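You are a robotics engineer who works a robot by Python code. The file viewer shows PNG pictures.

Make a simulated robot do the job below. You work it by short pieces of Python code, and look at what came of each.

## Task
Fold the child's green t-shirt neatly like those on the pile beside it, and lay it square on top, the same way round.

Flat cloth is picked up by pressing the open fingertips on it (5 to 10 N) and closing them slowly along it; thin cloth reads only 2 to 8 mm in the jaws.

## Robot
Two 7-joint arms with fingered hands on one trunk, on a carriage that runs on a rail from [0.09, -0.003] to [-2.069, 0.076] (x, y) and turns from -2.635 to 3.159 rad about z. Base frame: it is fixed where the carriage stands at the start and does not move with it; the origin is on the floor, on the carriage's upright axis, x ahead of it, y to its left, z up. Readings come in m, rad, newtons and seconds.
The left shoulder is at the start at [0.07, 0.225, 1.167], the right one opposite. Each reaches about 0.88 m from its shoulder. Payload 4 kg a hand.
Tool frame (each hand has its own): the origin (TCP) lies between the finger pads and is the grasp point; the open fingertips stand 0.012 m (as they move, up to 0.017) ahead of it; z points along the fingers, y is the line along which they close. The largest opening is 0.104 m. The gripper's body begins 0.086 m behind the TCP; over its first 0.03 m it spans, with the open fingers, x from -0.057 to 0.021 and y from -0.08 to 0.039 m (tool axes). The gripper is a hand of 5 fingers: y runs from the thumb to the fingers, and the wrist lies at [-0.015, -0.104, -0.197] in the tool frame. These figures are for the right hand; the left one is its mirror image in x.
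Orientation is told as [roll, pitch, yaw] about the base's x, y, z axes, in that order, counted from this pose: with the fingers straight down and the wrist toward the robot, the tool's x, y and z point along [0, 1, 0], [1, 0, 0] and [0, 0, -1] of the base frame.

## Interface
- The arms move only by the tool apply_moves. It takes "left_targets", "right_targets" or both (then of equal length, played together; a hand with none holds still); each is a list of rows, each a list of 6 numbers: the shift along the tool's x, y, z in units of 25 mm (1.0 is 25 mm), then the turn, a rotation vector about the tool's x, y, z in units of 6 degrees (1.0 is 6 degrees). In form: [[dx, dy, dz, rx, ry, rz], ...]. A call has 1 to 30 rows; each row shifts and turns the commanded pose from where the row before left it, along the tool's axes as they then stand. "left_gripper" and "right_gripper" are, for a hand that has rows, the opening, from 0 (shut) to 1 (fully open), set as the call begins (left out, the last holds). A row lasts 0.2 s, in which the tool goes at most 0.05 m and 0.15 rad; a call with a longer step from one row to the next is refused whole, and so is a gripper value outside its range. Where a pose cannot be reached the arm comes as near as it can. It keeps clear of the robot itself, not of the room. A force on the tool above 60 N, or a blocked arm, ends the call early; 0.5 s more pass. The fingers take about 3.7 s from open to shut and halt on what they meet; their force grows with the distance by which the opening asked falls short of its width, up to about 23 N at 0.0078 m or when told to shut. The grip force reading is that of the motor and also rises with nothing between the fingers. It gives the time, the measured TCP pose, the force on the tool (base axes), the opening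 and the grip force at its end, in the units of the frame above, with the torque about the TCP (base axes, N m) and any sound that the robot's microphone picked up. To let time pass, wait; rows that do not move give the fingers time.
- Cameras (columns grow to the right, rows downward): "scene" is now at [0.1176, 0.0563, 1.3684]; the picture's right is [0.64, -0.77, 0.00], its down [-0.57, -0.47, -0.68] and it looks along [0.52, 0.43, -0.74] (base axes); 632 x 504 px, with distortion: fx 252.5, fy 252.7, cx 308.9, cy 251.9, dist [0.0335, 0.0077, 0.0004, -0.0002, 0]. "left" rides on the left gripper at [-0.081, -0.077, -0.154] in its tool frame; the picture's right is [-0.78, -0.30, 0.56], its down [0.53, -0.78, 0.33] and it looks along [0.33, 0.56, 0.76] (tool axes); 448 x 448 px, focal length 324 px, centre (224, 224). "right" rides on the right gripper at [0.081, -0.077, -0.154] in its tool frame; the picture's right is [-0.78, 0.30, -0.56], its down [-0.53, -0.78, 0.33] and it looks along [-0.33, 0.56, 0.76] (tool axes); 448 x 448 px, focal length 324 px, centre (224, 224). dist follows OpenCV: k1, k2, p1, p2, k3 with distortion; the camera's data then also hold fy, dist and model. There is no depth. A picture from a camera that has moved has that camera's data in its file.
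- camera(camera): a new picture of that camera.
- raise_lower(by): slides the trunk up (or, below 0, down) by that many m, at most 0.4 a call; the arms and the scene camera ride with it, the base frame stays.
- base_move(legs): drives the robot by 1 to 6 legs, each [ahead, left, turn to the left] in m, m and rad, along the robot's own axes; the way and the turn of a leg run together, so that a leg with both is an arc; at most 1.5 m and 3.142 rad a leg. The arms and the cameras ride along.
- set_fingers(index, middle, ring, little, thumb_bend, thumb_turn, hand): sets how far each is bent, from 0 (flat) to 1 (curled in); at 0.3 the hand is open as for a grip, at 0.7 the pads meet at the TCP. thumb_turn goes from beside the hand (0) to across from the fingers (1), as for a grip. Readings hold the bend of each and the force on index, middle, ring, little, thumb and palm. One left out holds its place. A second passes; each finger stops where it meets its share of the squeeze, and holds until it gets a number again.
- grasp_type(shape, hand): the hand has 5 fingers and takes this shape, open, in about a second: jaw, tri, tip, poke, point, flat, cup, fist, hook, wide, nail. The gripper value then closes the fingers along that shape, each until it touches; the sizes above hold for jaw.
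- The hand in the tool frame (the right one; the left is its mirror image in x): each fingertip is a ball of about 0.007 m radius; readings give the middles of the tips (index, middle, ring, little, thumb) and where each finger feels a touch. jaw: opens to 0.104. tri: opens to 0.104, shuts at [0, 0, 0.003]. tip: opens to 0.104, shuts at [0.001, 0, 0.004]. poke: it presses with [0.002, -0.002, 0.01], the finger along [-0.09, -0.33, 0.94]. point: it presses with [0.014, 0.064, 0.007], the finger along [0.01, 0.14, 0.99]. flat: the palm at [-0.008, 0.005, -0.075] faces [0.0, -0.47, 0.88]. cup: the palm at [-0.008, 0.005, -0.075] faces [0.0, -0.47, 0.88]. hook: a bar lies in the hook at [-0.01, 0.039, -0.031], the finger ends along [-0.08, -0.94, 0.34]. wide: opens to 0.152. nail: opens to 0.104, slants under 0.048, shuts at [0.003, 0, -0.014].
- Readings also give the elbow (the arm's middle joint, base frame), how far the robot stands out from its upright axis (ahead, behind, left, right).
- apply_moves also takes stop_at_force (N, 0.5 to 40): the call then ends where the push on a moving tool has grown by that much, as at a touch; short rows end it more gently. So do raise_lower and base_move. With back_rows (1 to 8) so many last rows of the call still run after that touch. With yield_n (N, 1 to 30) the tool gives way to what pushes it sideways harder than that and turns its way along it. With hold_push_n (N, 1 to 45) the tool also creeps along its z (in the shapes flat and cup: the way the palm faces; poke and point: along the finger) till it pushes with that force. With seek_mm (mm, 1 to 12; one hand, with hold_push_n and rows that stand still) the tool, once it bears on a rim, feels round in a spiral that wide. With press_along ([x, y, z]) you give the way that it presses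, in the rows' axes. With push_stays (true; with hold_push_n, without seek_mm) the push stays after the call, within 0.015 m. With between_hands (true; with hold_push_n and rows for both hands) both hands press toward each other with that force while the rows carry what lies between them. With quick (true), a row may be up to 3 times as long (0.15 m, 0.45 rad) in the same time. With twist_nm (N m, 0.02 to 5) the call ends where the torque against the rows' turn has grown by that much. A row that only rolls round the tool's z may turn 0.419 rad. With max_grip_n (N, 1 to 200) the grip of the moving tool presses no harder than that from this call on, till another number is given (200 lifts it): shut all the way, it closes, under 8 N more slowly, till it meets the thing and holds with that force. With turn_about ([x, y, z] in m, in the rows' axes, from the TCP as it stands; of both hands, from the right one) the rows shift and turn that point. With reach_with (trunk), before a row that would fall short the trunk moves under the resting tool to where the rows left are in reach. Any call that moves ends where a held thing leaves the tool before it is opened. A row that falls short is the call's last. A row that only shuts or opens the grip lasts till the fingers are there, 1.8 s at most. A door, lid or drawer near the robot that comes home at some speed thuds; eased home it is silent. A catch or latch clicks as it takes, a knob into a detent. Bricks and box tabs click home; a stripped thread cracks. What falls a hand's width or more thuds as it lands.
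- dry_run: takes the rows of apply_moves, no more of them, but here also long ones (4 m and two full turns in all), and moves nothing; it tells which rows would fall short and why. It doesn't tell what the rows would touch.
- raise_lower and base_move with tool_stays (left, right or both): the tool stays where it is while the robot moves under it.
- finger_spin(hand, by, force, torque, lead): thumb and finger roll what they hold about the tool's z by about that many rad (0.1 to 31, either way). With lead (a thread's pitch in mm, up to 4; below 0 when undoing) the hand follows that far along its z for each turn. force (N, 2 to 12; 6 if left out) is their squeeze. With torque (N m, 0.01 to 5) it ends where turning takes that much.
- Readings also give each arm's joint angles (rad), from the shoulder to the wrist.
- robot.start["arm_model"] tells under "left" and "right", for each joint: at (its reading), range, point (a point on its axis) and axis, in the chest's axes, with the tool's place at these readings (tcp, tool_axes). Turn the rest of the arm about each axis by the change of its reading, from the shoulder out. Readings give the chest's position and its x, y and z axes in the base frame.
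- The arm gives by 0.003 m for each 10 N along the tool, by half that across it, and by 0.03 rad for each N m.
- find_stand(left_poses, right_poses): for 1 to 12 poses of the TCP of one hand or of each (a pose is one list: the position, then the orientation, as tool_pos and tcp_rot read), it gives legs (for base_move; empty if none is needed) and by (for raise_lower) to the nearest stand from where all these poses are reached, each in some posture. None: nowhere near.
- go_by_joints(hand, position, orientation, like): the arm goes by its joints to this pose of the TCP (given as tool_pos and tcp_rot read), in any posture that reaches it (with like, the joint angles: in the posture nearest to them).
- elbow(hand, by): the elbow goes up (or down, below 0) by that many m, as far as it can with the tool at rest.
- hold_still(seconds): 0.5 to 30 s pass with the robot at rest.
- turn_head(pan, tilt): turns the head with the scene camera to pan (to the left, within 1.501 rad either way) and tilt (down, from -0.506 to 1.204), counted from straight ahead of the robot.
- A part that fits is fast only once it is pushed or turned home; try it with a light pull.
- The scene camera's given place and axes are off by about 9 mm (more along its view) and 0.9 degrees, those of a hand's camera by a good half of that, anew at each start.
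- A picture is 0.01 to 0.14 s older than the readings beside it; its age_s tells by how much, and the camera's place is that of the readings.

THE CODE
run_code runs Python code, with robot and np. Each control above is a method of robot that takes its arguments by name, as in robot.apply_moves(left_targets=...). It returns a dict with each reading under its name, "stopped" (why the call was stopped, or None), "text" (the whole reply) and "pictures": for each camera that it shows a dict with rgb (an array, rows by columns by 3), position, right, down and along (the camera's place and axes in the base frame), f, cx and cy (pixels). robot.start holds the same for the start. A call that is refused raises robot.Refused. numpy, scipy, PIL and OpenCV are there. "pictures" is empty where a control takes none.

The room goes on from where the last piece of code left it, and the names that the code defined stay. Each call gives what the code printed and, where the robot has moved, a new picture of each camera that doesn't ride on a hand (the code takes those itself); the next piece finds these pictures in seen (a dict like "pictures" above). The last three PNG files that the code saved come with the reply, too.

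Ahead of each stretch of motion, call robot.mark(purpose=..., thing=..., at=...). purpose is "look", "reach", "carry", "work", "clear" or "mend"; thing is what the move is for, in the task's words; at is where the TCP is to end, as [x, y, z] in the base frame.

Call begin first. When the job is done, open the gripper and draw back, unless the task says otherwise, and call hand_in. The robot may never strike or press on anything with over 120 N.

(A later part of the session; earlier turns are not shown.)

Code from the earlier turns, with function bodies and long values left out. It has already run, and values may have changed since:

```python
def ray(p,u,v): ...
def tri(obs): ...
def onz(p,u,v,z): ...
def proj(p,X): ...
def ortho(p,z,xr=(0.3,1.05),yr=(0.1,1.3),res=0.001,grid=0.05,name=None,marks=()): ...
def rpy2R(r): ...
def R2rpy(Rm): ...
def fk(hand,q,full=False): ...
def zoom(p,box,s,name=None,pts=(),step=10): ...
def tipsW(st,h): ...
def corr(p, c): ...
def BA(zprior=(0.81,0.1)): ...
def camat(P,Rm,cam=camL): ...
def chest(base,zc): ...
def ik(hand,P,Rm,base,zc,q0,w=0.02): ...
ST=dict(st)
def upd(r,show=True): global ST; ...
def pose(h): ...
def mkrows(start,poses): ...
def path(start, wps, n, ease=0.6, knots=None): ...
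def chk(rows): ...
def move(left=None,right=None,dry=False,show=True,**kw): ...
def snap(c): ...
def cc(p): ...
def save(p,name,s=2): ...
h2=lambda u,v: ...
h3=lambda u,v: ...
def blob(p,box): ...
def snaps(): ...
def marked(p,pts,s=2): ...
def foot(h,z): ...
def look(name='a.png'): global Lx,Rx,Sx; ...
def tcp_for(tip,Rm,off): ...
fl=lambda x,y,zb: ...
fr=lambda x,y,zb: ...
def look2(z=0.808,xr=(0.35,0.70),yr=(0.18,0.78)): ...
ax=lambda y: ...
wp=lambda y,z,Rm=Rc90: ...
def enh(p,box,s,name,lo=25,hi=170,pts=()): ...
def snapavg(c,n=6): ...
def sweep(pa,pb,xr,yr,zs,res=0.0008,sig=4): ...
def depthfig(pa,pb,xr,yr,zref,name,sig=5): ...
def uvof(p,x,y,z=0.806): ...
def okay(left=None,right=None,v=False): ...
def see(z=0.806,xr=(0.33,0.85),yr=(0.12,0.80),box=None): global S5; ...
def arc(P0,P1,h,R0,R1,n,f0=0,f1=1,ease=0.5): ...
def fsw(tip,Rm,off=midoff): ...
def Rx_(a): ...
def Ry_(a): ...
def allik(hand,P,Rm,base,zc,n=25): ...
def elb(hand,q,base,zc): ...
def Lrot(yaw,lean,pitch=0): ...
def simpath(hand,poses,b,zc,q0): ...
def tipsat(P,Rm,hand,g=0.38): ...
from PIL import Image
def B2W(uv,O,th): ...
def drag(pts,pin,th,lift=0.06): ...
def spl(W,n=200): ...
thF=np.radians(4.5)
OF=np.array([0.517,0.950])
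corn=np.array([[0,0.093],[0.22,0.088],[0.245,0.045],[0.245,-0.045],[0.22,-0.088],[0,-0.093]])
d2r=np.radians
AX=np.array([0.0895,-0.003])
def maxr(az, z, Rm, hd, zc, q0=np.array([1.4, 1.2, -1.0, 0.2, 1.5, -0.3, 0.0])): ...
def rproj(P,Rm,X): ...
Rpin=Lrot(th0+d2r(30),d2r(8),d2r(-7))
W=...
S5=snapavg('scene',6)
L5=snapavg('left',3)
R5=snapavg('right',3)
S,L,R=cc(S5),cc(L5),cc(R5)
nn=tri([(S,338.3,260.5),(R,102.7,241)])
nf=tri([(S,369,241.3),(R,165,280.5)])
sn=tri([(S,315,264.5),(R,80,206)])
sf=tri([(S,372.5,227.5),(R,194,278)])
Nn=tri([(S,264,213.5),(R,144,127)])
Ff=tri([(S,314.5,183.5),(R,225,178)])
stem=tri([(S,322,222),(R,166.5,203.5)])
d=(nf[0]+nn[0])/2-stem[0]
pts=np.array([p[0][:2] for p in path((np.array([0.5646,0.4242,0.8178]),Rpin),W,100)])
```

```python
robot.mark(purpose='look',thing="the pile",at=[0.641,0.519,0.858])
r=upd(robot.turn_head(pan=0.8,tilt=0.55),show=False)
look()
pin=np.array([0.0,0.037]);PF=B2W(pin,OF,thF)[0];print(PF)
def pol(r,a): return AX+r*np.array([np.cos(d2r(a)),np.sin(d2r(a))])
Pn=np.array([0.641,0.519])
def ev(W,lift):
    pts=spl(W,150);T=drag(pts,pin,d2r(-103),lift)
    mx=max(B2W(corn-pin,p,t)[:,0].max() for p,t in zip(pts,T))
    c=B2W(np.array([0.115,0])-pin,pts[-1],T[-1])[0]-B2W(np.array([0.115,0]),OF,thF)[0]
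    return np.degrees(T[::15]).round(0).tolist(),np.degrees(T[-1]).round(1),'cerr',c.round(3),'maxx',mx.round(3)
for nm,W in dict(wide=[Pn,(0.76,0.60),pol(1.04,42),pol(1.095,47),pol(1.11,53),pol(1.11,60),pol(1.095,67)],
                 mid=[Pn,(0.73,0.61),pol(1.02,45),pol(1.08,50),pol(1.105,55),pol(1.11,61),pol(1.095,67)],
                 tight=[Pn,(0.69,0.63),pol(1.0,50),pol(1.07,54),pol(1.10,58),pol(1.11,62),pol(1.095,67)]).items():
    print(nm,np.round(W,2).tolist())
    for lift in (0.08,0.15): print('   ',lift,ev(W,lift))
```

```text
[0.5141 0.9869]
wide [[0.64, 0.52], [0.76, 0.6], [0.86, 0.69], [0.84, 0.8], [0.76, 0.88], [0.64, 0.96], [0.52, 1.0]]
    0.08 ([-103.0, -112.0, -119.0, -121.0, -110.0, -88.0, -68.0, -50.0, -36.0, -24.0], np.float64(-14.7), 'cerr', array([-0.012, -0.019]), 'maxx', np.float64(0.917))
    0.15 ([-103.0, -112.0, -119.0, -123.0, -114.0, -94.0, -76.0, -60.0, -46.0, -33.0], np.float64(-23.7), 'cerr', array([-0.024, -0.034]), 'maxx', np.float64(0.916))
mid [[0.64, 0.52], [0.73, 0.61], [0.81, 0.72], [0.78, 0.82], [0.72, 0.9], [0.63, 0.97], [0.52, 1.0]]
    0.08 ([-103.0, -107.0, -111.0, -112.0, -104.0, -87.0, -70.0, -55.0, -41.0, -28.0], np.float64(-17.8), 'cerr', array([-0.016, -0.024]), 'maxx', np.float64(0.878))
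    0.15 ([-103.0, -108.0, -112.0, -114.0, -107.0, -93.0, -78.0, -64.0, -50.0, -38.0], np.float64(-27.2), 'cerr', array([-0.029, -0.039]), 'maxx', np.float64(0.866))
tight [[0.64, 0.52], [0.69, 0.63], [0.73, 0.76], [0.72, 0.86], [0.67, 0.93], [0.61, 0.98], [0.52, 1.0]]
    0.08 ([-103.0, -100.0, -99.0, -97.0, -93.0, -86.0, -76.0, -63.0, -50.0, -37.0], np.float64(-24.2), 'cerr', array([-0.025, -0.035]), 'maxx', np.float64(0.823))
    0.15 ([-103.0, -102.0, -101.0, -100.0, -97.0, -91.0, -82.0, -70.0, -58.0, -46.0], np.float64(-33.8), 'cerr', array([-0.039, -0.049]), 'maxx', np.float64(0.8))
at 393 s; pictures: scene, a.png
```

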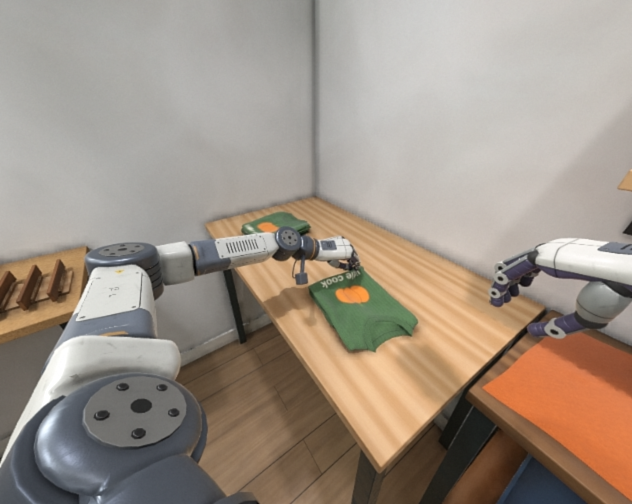

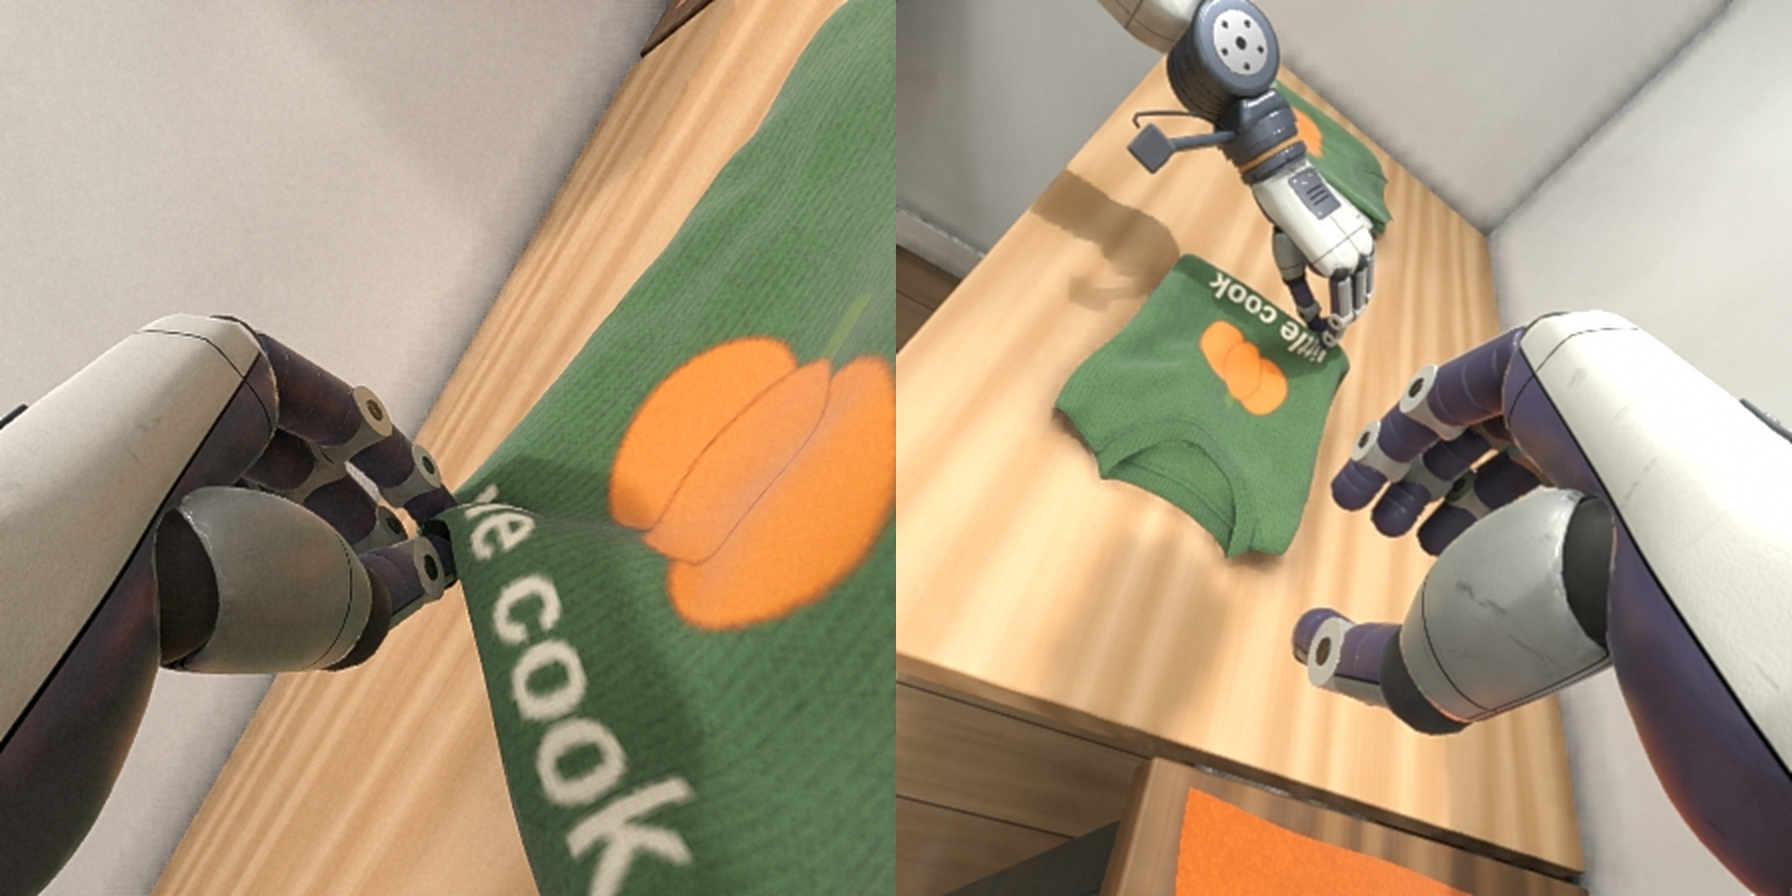

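```python
def wr(P,Rm): return np.array(P)+Rm@np.array([0.015,-0.104,-0.197])
def sh(hd,zc): return np.r_[AX+np.array([0.07*np.cos(hd)-0.225*np.sin(hd),0.07*np.sin(hd)+0.225*np.cos(hd)]),zc]
q=np.array(ST['left_joint angles']);b=(AX[0],AX[1],0.155)
E=elb('left',q,b,1.0817);print(E.round(3), wr(*pose('left')).round(3), sh(0.155,1.0817))
print('arm',np.linalg.norm(E[3]-E[1])+np.linalg.norm(E[5]-E[3]))
qs=np.array([1.5,1.2,-1.2,0.12,2,-0.3,-1.2]);E=elb('left',qs,b,1.0817);print('straight',np.linalg.norm(E[5]-E[1]))
W=[Pn,(0.74,0.60),pol(1.03,43.5),pol(1.08,48.5),pol(1.10,54),pol(1.105,60.5),pol(1.095,67)]
pts=spl(W,25);T=drag(spl(W,241),pin,d2r(-103),0.09)[::10]
for p,t in zip(pts,T):
    o=[]
    for hd,zc in ((0.155,1.082),(-0.05,1.0),(-0.15,1.0)):
        ys=[y for y in range(-40,80) if np.linalg.norm(wr(np.r_[p,0.88],Lrot(d2r(y),d2r(30),d2r(-38)))-sh(hd,zc))<0.655]
        o.append(ys[0] if ys else None)
    print(p.round(3),round(np.hypot(*(p-AX)),3),round(np.degrees(t)),o)
```

```text
[[0.135 0.161 1.082]
 [0.124 0.23  1.082]
 [0.125 0.331 1.068]
 [0.146 0.567 1.034]
 [0.247 0.584 1.014]
 [0.461 0.58  0.976]
 [0.51  0.564 0.955]] [0.462 0.58  0.976] [0.1239 0.2301 1.0817]
arm 0.6612097747455832
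straight 0.6612100308768428
[0.641 0.519] 0.759 -103 [-40, -40, -40]
[0.663 0.538] 0.789 -106 [-40, -40, -40]
[0.686 0.557] 0.819 -108 [-40, -40, -40]
[0.71  0.577] 0.849 -111 [-40, -40, -40]
[0.735 0.596] 0.881 -113 [-40, -40, -40]
[0.762 0.616] 0.914 -115 [-31, -40, -40]
[0.788 0.637] 0.947 -117 [-20, -31, -33]
[0.811 0.659] 0.979 -117 [-9, -21, -23]
[0.829 0.683] 1.008 -115 [6, -11, -14]
[0.837 0.709] 1.032 -111 [None, -1, -4]
[0.835 0.738] 1.051 -104 [None, 9, 5]
[0.826 0.768] 1.066 -96 [None, 20, 13]
[0.811 0.797] 1.077 -88 [None, None, 22]
[0.793 0.824] 1.086 -80 [None, None, 34]
[0.774 0.848] 1.092 -72 [None, None, None]
[0.754 0.87 ] 1.097 -66 [None, None, None]
[0.732 0.891] 1.101 -59 [None, None, None]
[0.708 0.91 ] 1.103 -53 [None, None, None]
[0.684 0.929] 1.105 -47 [None, None, None]
[0.658 0.945] 1.106 -41 [None, None, None]
[0.631 0.96 ] 1.105 -36 [None, None, None]
[0.603 0.973] 1.103 -31 [None, None, None]
[0.575 0.985] 1.1 -26 [None, None, None]
[0.546 0.995] 1.098 -22 [None, None, None]
[0.517 1.005] 1.095 -18 [None, 55, 57]
at 393 s; pictures: none, as the robot has not moved
```

```python
PL,RL=pose('left')
W=[(np.array([0.725,0.59,0.862]),Lrot(d2r(-18),d2r(23),d2r(-33))),
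   (np.array([0.80,0.672,0.865]),Lrot(d2r(-5),d2r(27),d2r(-36)))]
pl=path((PL,RL),W,16)
print(chk(mkrows((PL,RL),pl)),np.linalg.norm(wr(*pl[-1])-sh(0.155,1.082)))
if okay(left=pl):
    robot.mark(purpose='carry',thing="green t-shirt",at=[0.80,0.672,0.865])
    r=move(left=pl)
    look();print(ST['left_elbow'])
```

```text
(np.float64(0.0184), np.float64(0.037)) 0.6505721261147525
t 396.9 stopped: None base [0.0897, -0.0026, 0.155] chest [0.0896, -0.0033, 1.0813]
  left [0.7997, 0.6716, 0.8661] [0.562, -0.55, -0.403] F [0.0, -0.3, -0.4] w 0.0 g 22.8 ff [0.0, 0.1, 0.1, 0.0, 0.1, 0.0] q [1.169, 0.768, -0.899, 0.503, 2.229, -0.48, -1.696]
  right [0.5515, 0.1351, 1.0492] [0.003, -0.255, 1.438] F [-1.5, 0.1, 0.5] w 0.0319 g 0.2 ff [0.0, 0.0, 0.0, 0.0, 0.0, 0.1] q [1.34, 0.363, -0.864, 1.862, 1.426, -1.326, 0.099]
  >> left joints allow a turn about the tool's z of: [0.175, -0.349]
[0.327, 0.489, 0.993]
at 397 s; pictures: scene, a.png
```

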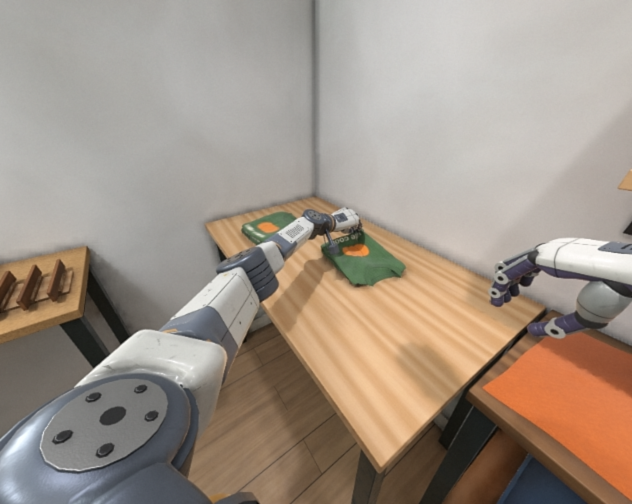

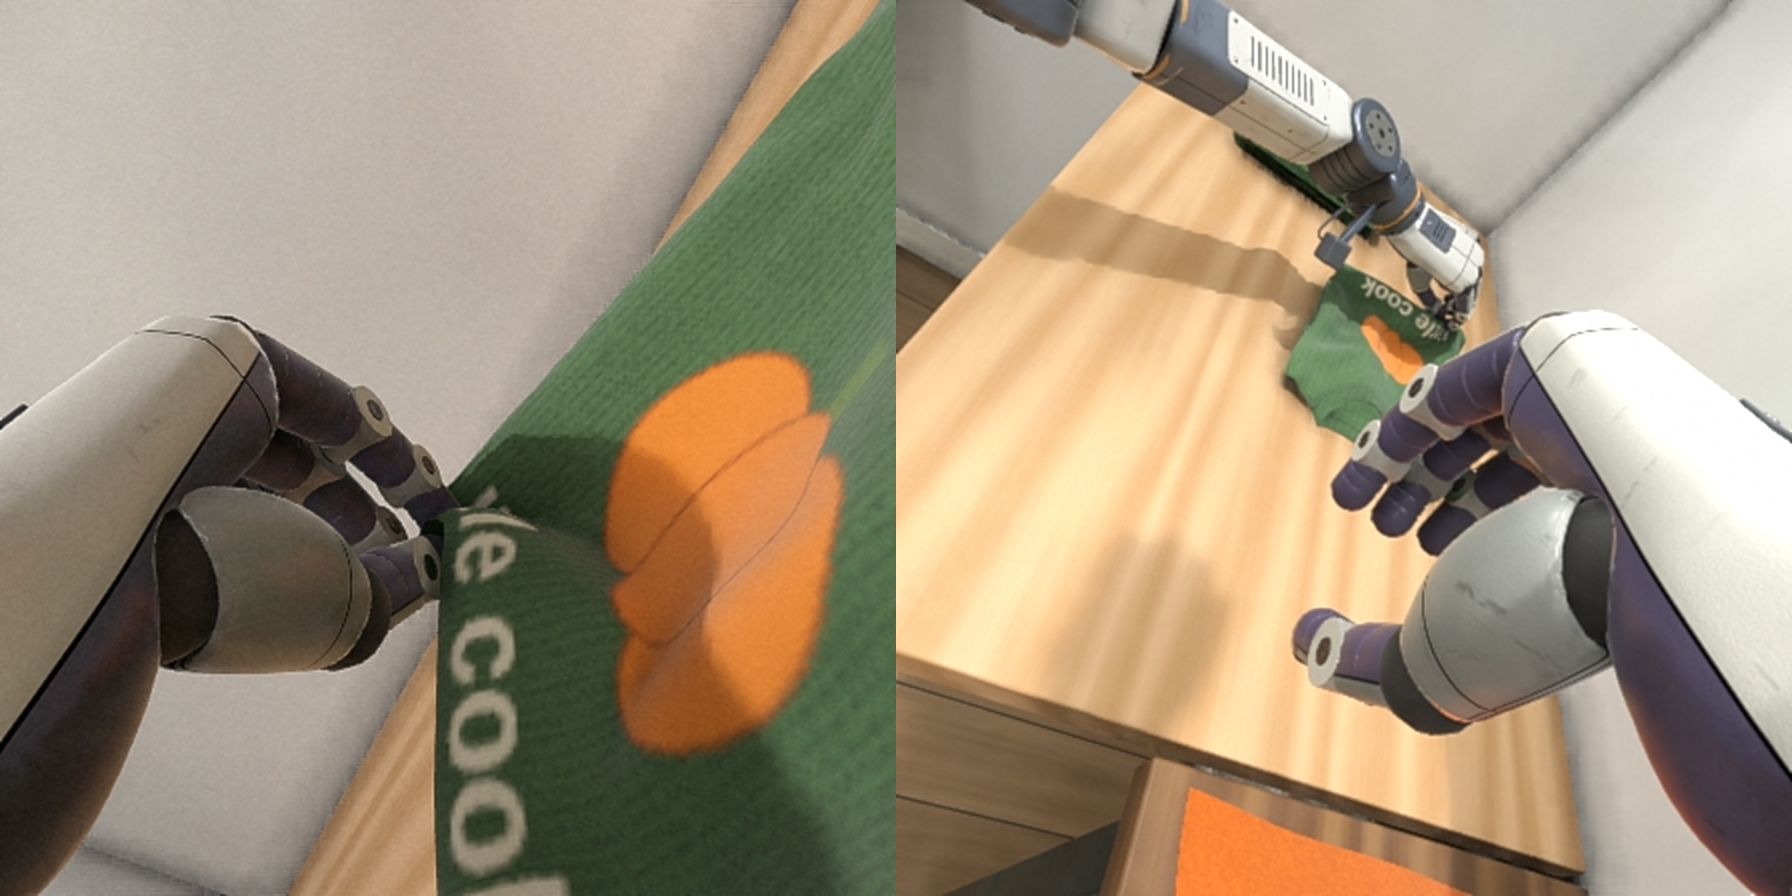

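```python
robot.mark(purpose='carry',thing="green t-shirt",at=[0.80,0.672,0.866])
r=upd(robot.base_move(legs=[[0,0,-0.30]],tool_stays='both'));print(ST['left_elbow'],ST['right_elbow'])
r=upd(robot.raise_lower(by=-0.10,tool_stays='both'));print(ST['left_elbow'],ST['right_elbow'])
look()
```

```text
t 400.4 stopped: None base [0.0902, 0.0004, -0.146] chest [0.0895, -0.0031, 1.0825]
  left [0.8001, 0.6724, 0.8652] [0.564, -0.55, -0.405] F [-0.1, -0.4, -0.4] w 0.0 g 22.9 ff [0.1, 0.0, 0.0, 0.0, 0.1, 0.0] q [0.618, 1.281, -0.599, 0.85, 2.519, -0.365, -1.71]
  right [0.5515, 0.1354, 1.0492] [0.003, -0.251, 1.442] F [-1.3, 0.5, 0.4] w 0.0319 g 0.0 ff [0.0, 0.1, 0.1, 0.0, 0.1, 0.0] q [1.4, -0.002, -0.958, 1.58, 1.47, -1.283, -0.105]
[0.313, 0.517, 1.004] [0.462, -0.268, 1.036]
t 402.6 stopped: None base [0.0902, 0.0004, -0.146] chest [0.0896, -0.0032, 0.9821]
  left [0.8001, 0.6718, 0.8663] [0.564, -0.55, -0.405] F [-0.2, -0.4, -0.4] w 0.0 g 23.0 ff [0.0, 0.0, 0.0, 0.1, 0.0, 0.0] q [0.916, 1.4, -0.791, 0.948, 2.164, -0.429, -1.279]
  right [0.5514, 0.1353, 1.0503] [0.002, -0.251, 1.442] F [-1.4, 0.5, 0.3] w 0.0319 g 0.0 ff [0.0, 0.1, 0.1, 0.0, 0.1, 0.1] q [1.606, -0.073, -0.848, 1.407, 1.58, -1.393, -0.098]
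[0.305, 0.529, 0.949] [0.466, -0.246, 1.007]
at 403 s; pictures: scene, a.png
```

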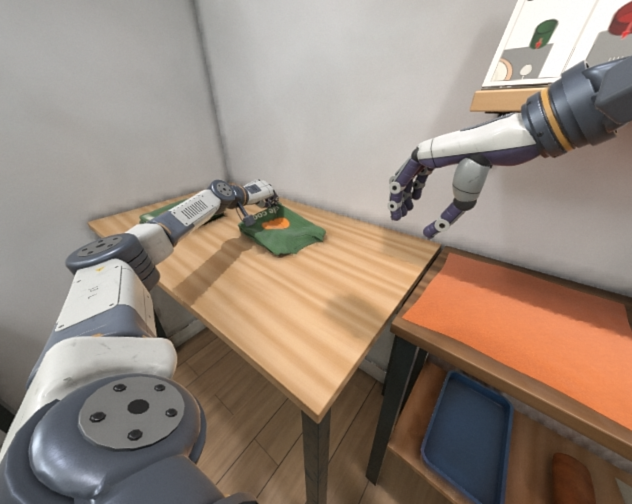

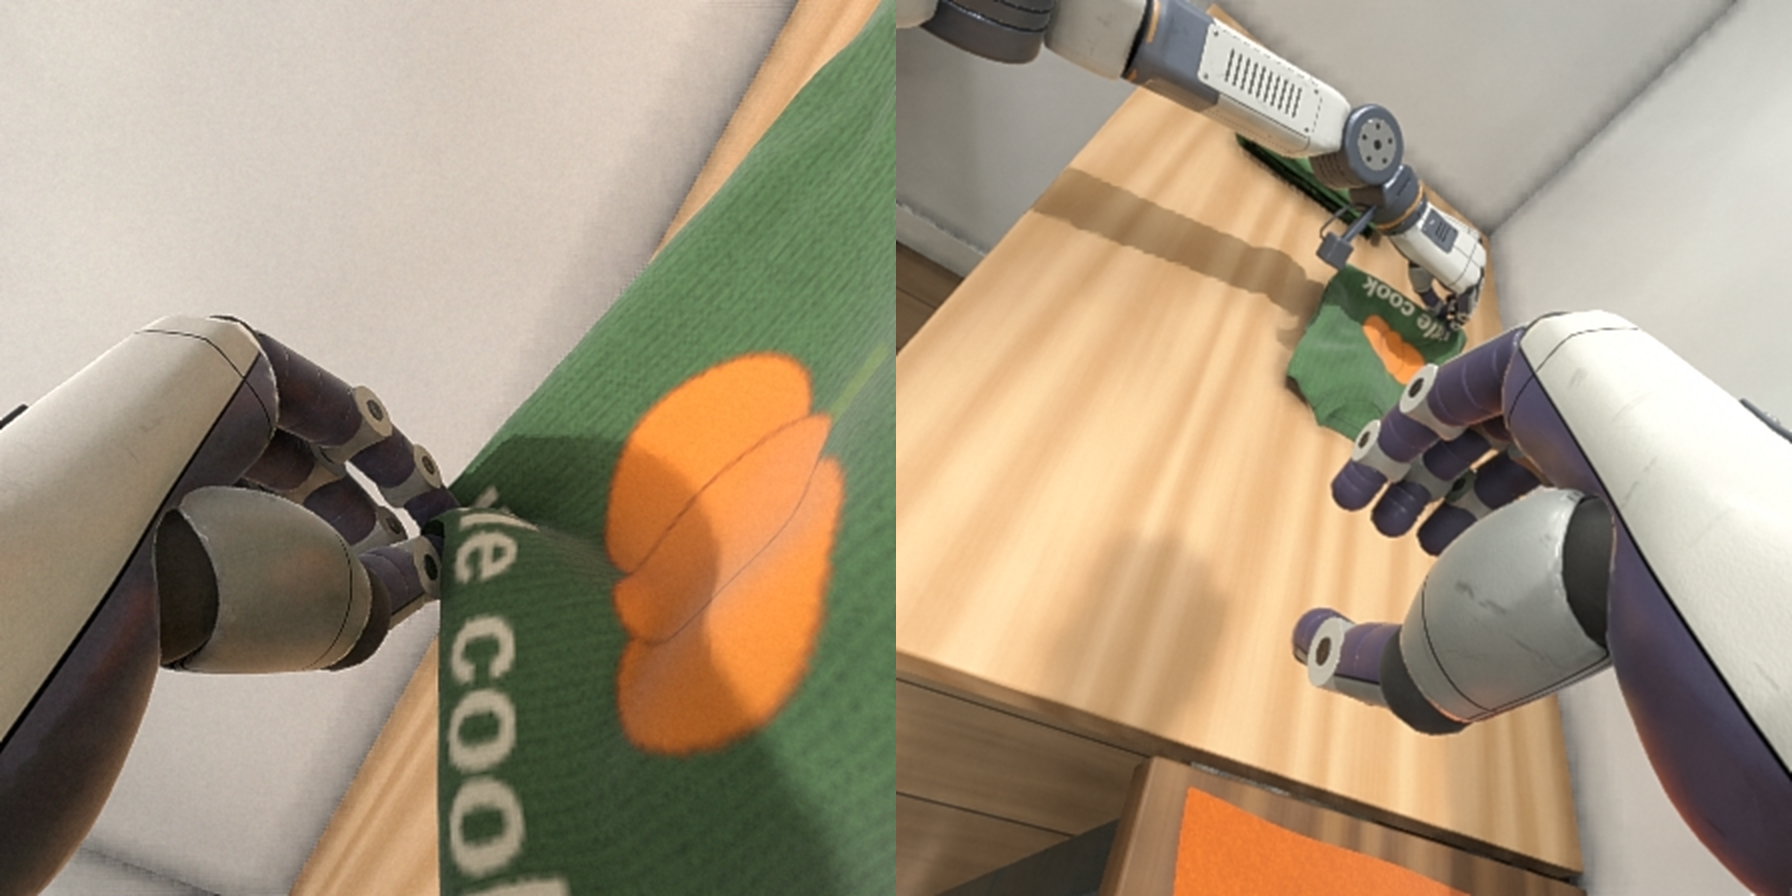

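```python
S5=snapavg('scene',6);R5=snapavg('right',4)
S,R=cc(S5),cc(R5)
enh(S5,(220,170,340,265),9,'a.png')
enh(R5,(160,90,300,230),7,'b.png')
o1=ortho(S,0.812,xr=(0.55,1.0),yr=(0.35,0.9),res=0.0007,grid=0.05);o2=ortho(R,0.812,xr=(0.55,1.0),yr=(0.35,0.9),res=0.0007,grid=0.05)
Image.fromarray(np.hstack([o1,o2])).save('c.png')
```

```text
at 403 s; pictures: a.png, b.png, c.png
```

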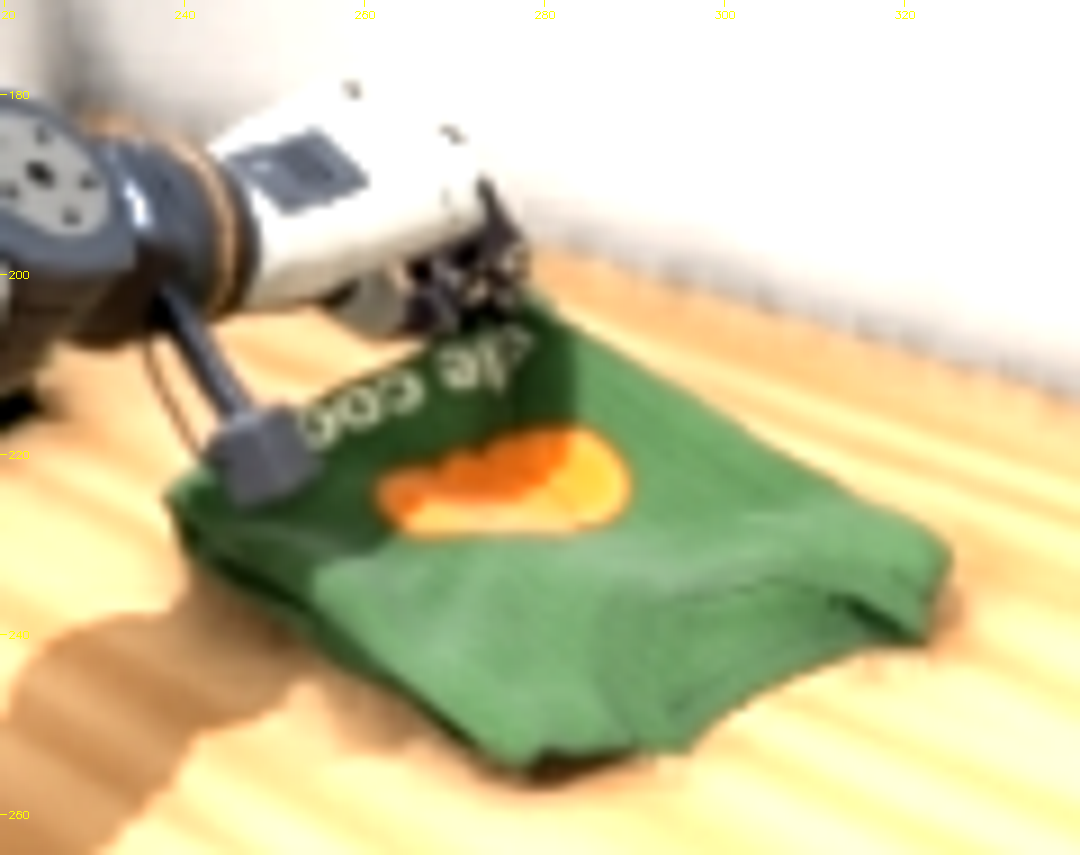

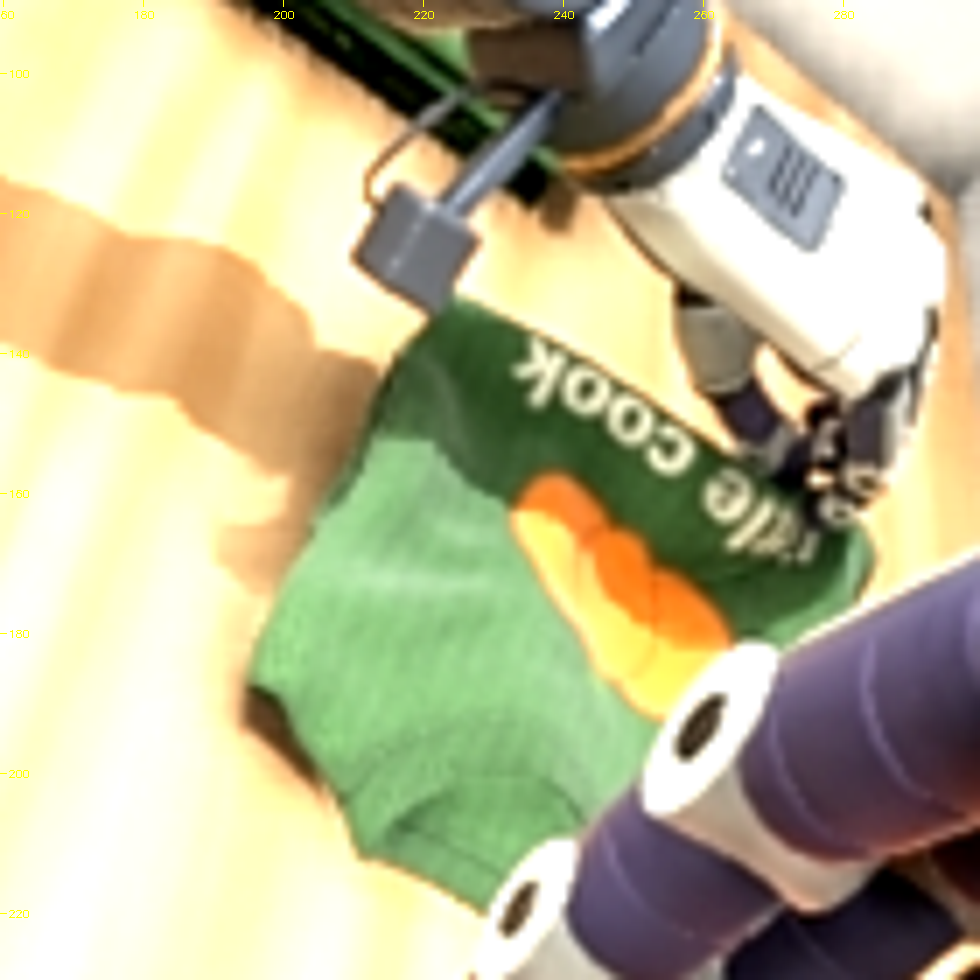

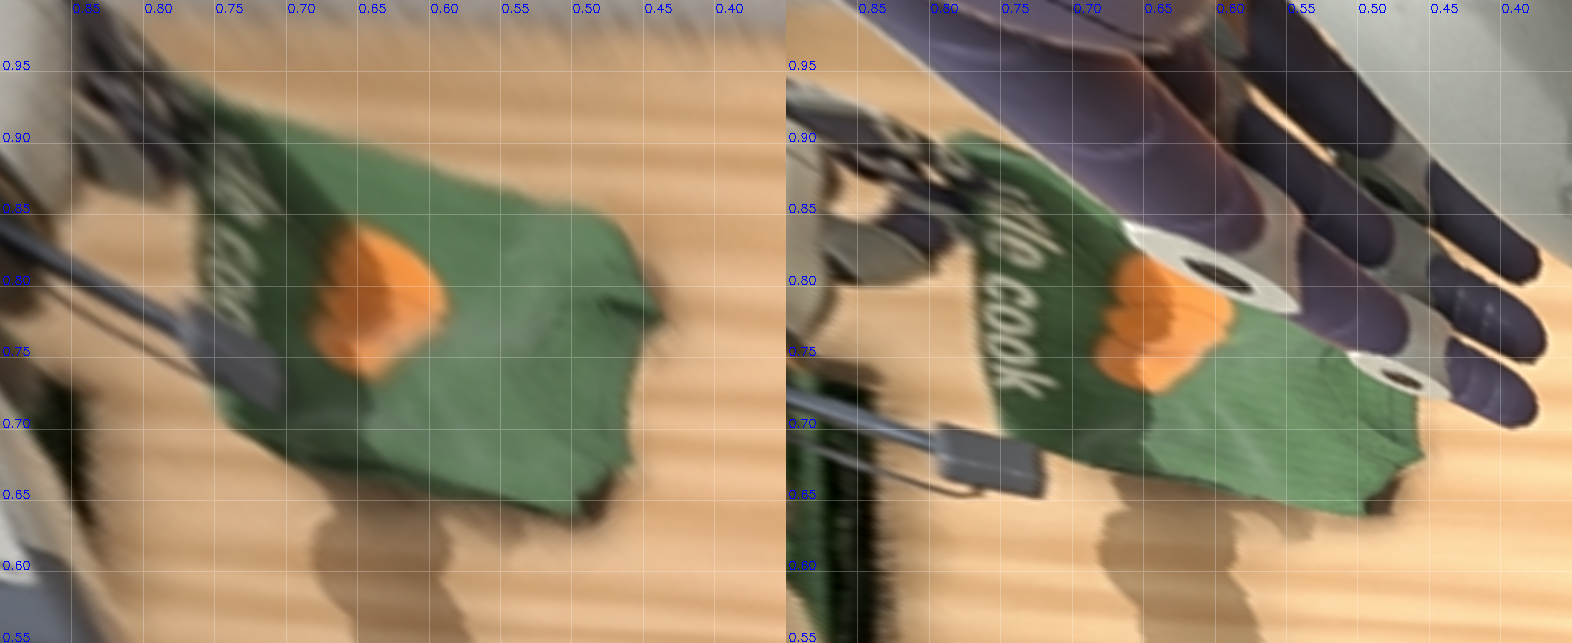

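```python
PL,RL=pose('left')
W=[(np.r_[pol(1.035,44.3),0.872],Lrot(d2r(8),d2r(27),d2r(-38))),
   (np.r_[pol(1.078,48.3),0.882],Lrot(d2r(28),d2r(24),d2r(-42))),
   (np.r_[pol(1.096,53.5),0.888],Lrot(d2r(44),d2r(20),d2r(-45)))]
pl=path((PL,RL),W,22,ease=0.5)
print(chk(mkrows((PL,RL),pl)),np.round([np.linalg.norm(wr(*p)-sh(-0.146,0.982)) for p in pl],3), wr(*pl[-1]))
print(okay(left=pl))
```

```text
(np.float64(0.0136), np.float64(0.049)) [0.609 0.613 0.618 0.623 0.628 0.632 0.635 0.638 0.64  0.642 0.644 0.646 0.649 0.651 0.653 0.654 0.654 0.654 0.654 0.654 0.654 0.654] [0.5942 0.7241 0.9549]
True
at 403 s; pictures: scene
```

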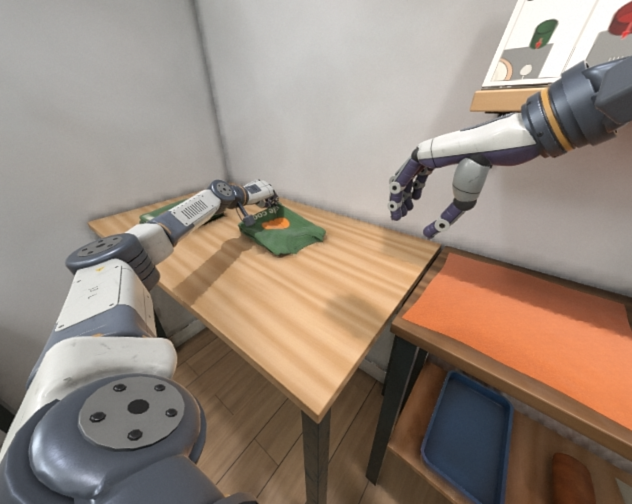

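```python
W=[(np.r_[pol(1.042,44.0),0.872],Lrot(d2r(10),d2r(27),d2r(-38))),
   (np.r_[pol(1.083,48.0),0.882],Lrot(d2r(30),d2r(24),d2r(-43))),
   (np.r_[pol(1.099,53.5),0.888],Lrot(d2r(46),d2r(20),d2r(-46)))]
pl=path((PL,RL),W,20,ease=0.5)
print(chk(mkrows((PL,RL),pl)),np.round([np.linalg.norm(wr(*p)-sh(-0.146,0.982)) for p in pl],3))
if okay(left=pl):
    robot.mark(purpose='carry',thing="green t-shirt",at=[float(x) for x in pl[-1][0]])
    r=move(left=pl)
    look();print(ST['left_elbow'])
```

```text
(np.float64(0.016), np.float64(0.057)) [0.61  0.614 0.62  0.626 0.631 0.636 0.639 0.642 0.644 0.647 0.649 0.652 0.655 0.656 0.657 0.657 0.656 0.656 0.656 0.656]
t 407.2 stopped: None base [0.0902, 0.0004, -0.146] chest [0.0897, -0.0033, 0.9832]
  left [0.7431, 0.8808, 0.8867] [0.485, -0.74, 0.463] F [0.0, -0.4, -0.4] w 0.0 g 23.2 ff [0.1, 0.0, 0.0, 0.0, 0.1, 0.0] q [1.244, 1.197, -0.904, 0.38, 0.435, -0.19, 0.41]
  right [0.5518, 0.1351, 1.0493] [0.003, -0.251, 1.44] F [-1.3, 0.7, 0.3] w 0.0319 g 0.1 ff [0.0, 0.1, 0.1, 0.0, 0.1, 0.1] q [1.6, -0.072, -0.852, 1.41, 1.576, -1.391, -0.098]
  >> left joints allow a turn about the tool's z of: [0.0, 0.0]
[0.37, 0.497, 0.951]
at 407 s; pictures: scene, a.png
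```

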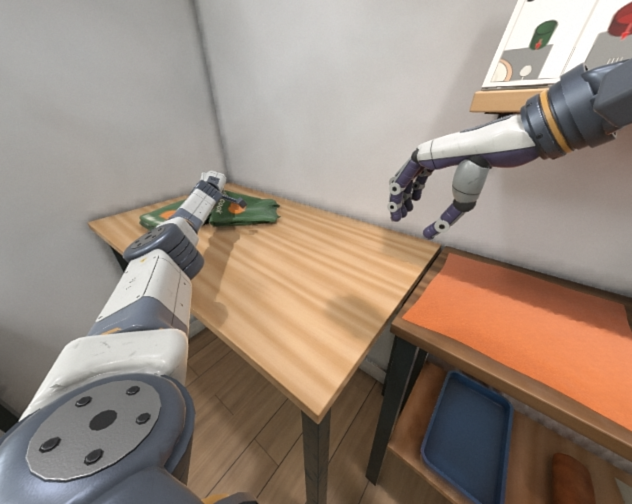

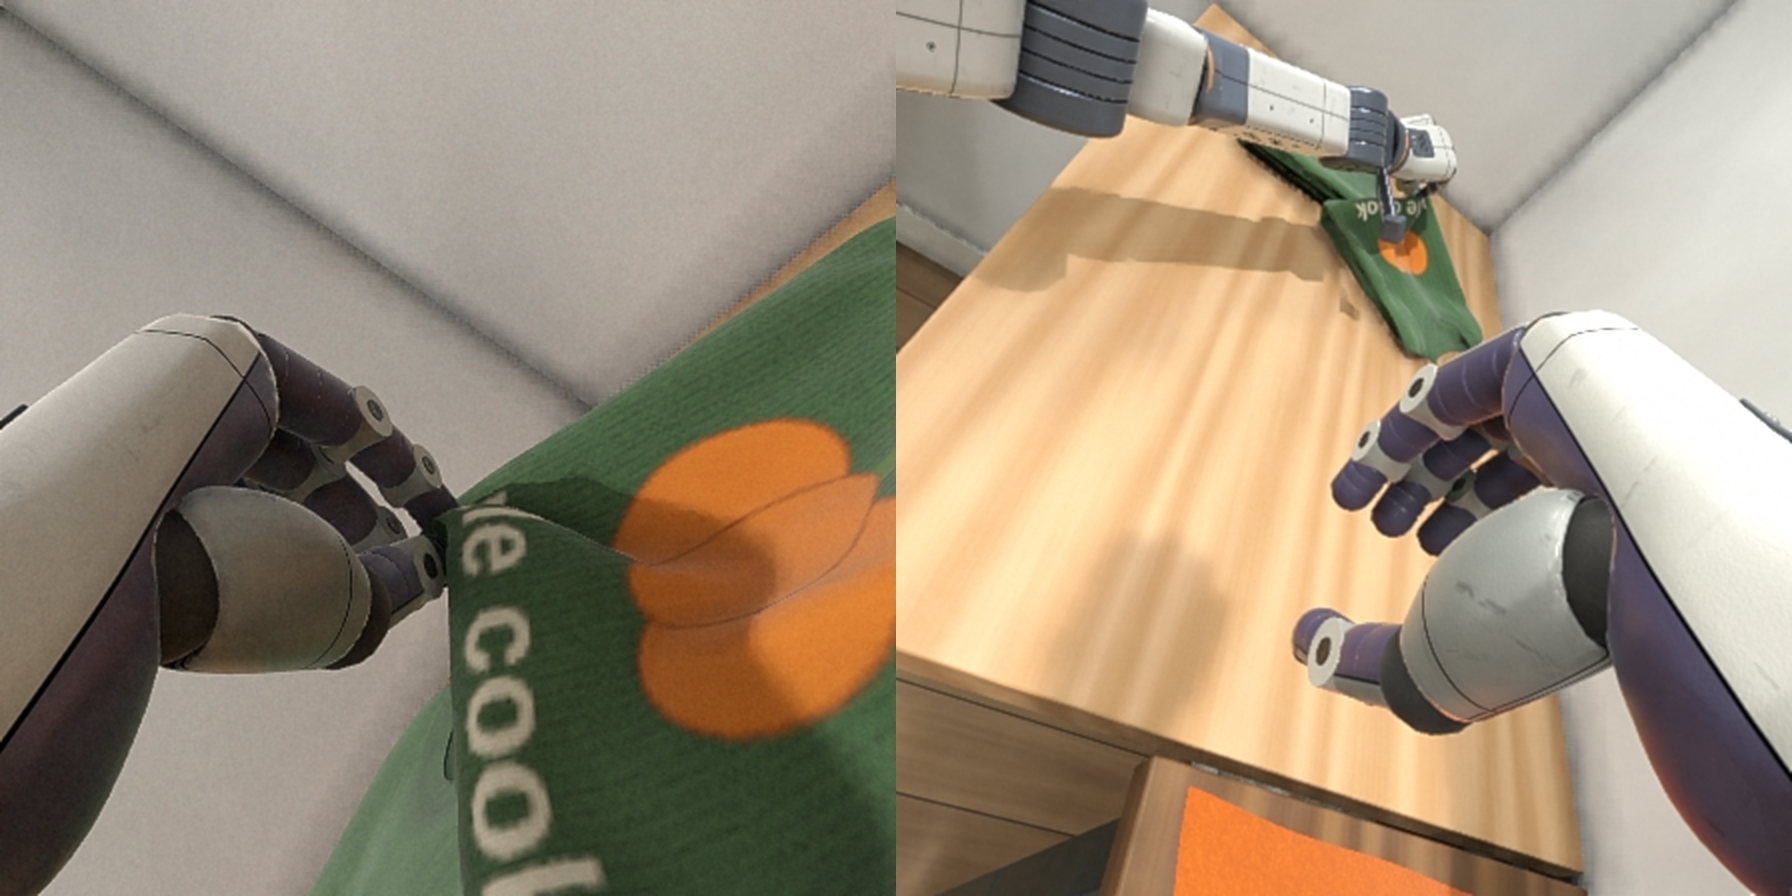

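```python
S5=snapavg('scene',8);R5=snapavg('right',6)
S,R=cc(S5),cc(R5)
enh(S5,(130,160,290,240),8,'a.png',lo=10,hi=190)
enh(R5,(160,55,305,195),7,'b.png',lo=10,hi=200)
```

```text
at 407 s; pictures: a.png, b.png
```

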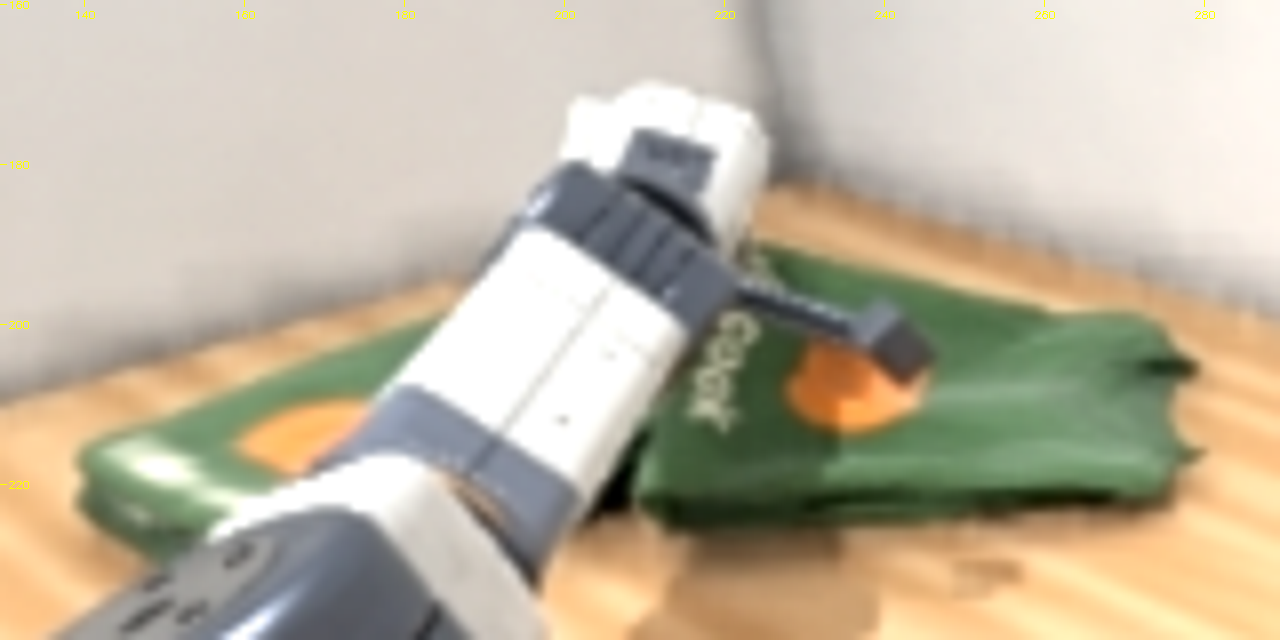

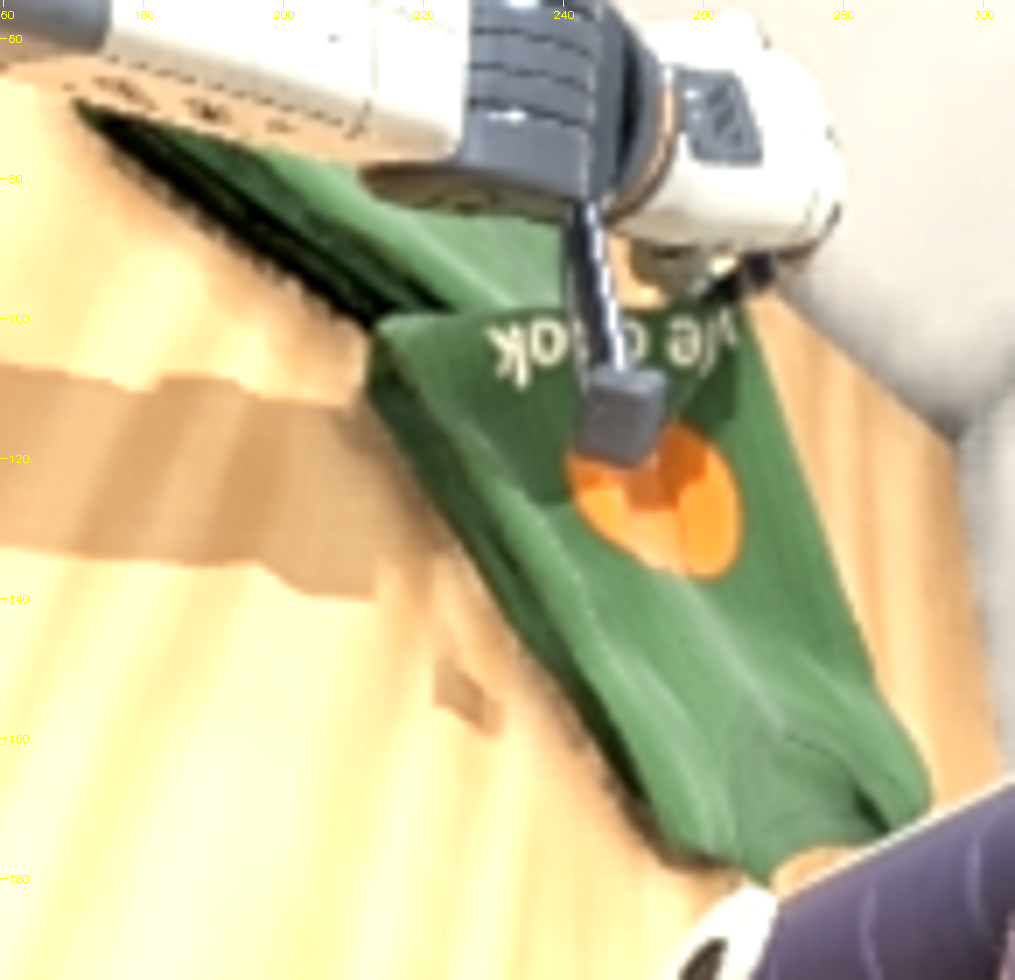

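```python
def pz(p,u,v,z):
    o,d=ray(p,u,v);return o+d*(z-o[2])/d[2]
print('N top',tri([(S,209,220.5),(R,213.5,100.5)]))
print('N bottom',tri([(S,213,225.5),(R,212,111)]))
print('k',tri([(S,215.5,211),(R,229.5,101.5)]))
print('r shoulder',tri([(S,274.5,221.5),(R,257,177)]))
print('neck r',pz(S,279.5,216,0.807),'neck l',pz(S,279.5,205.5,0.811))
print('l shoulder',tri([(S,272,199),(R,292.5,168)]))
print('pile near right bottom',pz(R,170,69,0.803), 'pile edge',pz(R,211,101,0.803))
o1=ortho(S,0.815,xr=(0.45,1.0),yr=(0.55,1.1),res=0.0007,grid=0.05);o2=ortho(R,0.815,xr=(0.45,1.0),yr=(0.55,1.1),res=0.0007,grid=0.05)
Image.fromarray(np.hstack([o1,o2])).save('c.png')
```

```text
N top (array([0.6419, 0.8107, 0.8311]), [np.float64(0.0009559276423688726), np.float64(0.0009559276423687892)])
N bottom (array([0.6584, 0.8219, 0.8014]), [np.float64(0.0018169809155525057), np.float64(0.0018169809155523186)])
k (array([0.6757, 0.8139, 0.8531]), [np.float64(0.00111038231756445), np.float64(0.0011103823175647334)])
r shoulder (array([0.8093, 0.6673, 0.8026]), [np.float64(0.0006848809108868901), np.float64(0.000684880910887005)])
neck r [0.8497 0.6797 0.807 ] neck l [0.9196 0.7437 0.811 ]
l shoulder (array([0.9444, 0.8083, 0.8138]), [np.float64(0.0032458879752733007), np.float64(0.0032458879752729386)])
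pile near right bottom [0.5203 0.8664 0.803 ] pile edge [0.6489 0.8593 0.803 ]
at 407 s; pictures: c.png
```

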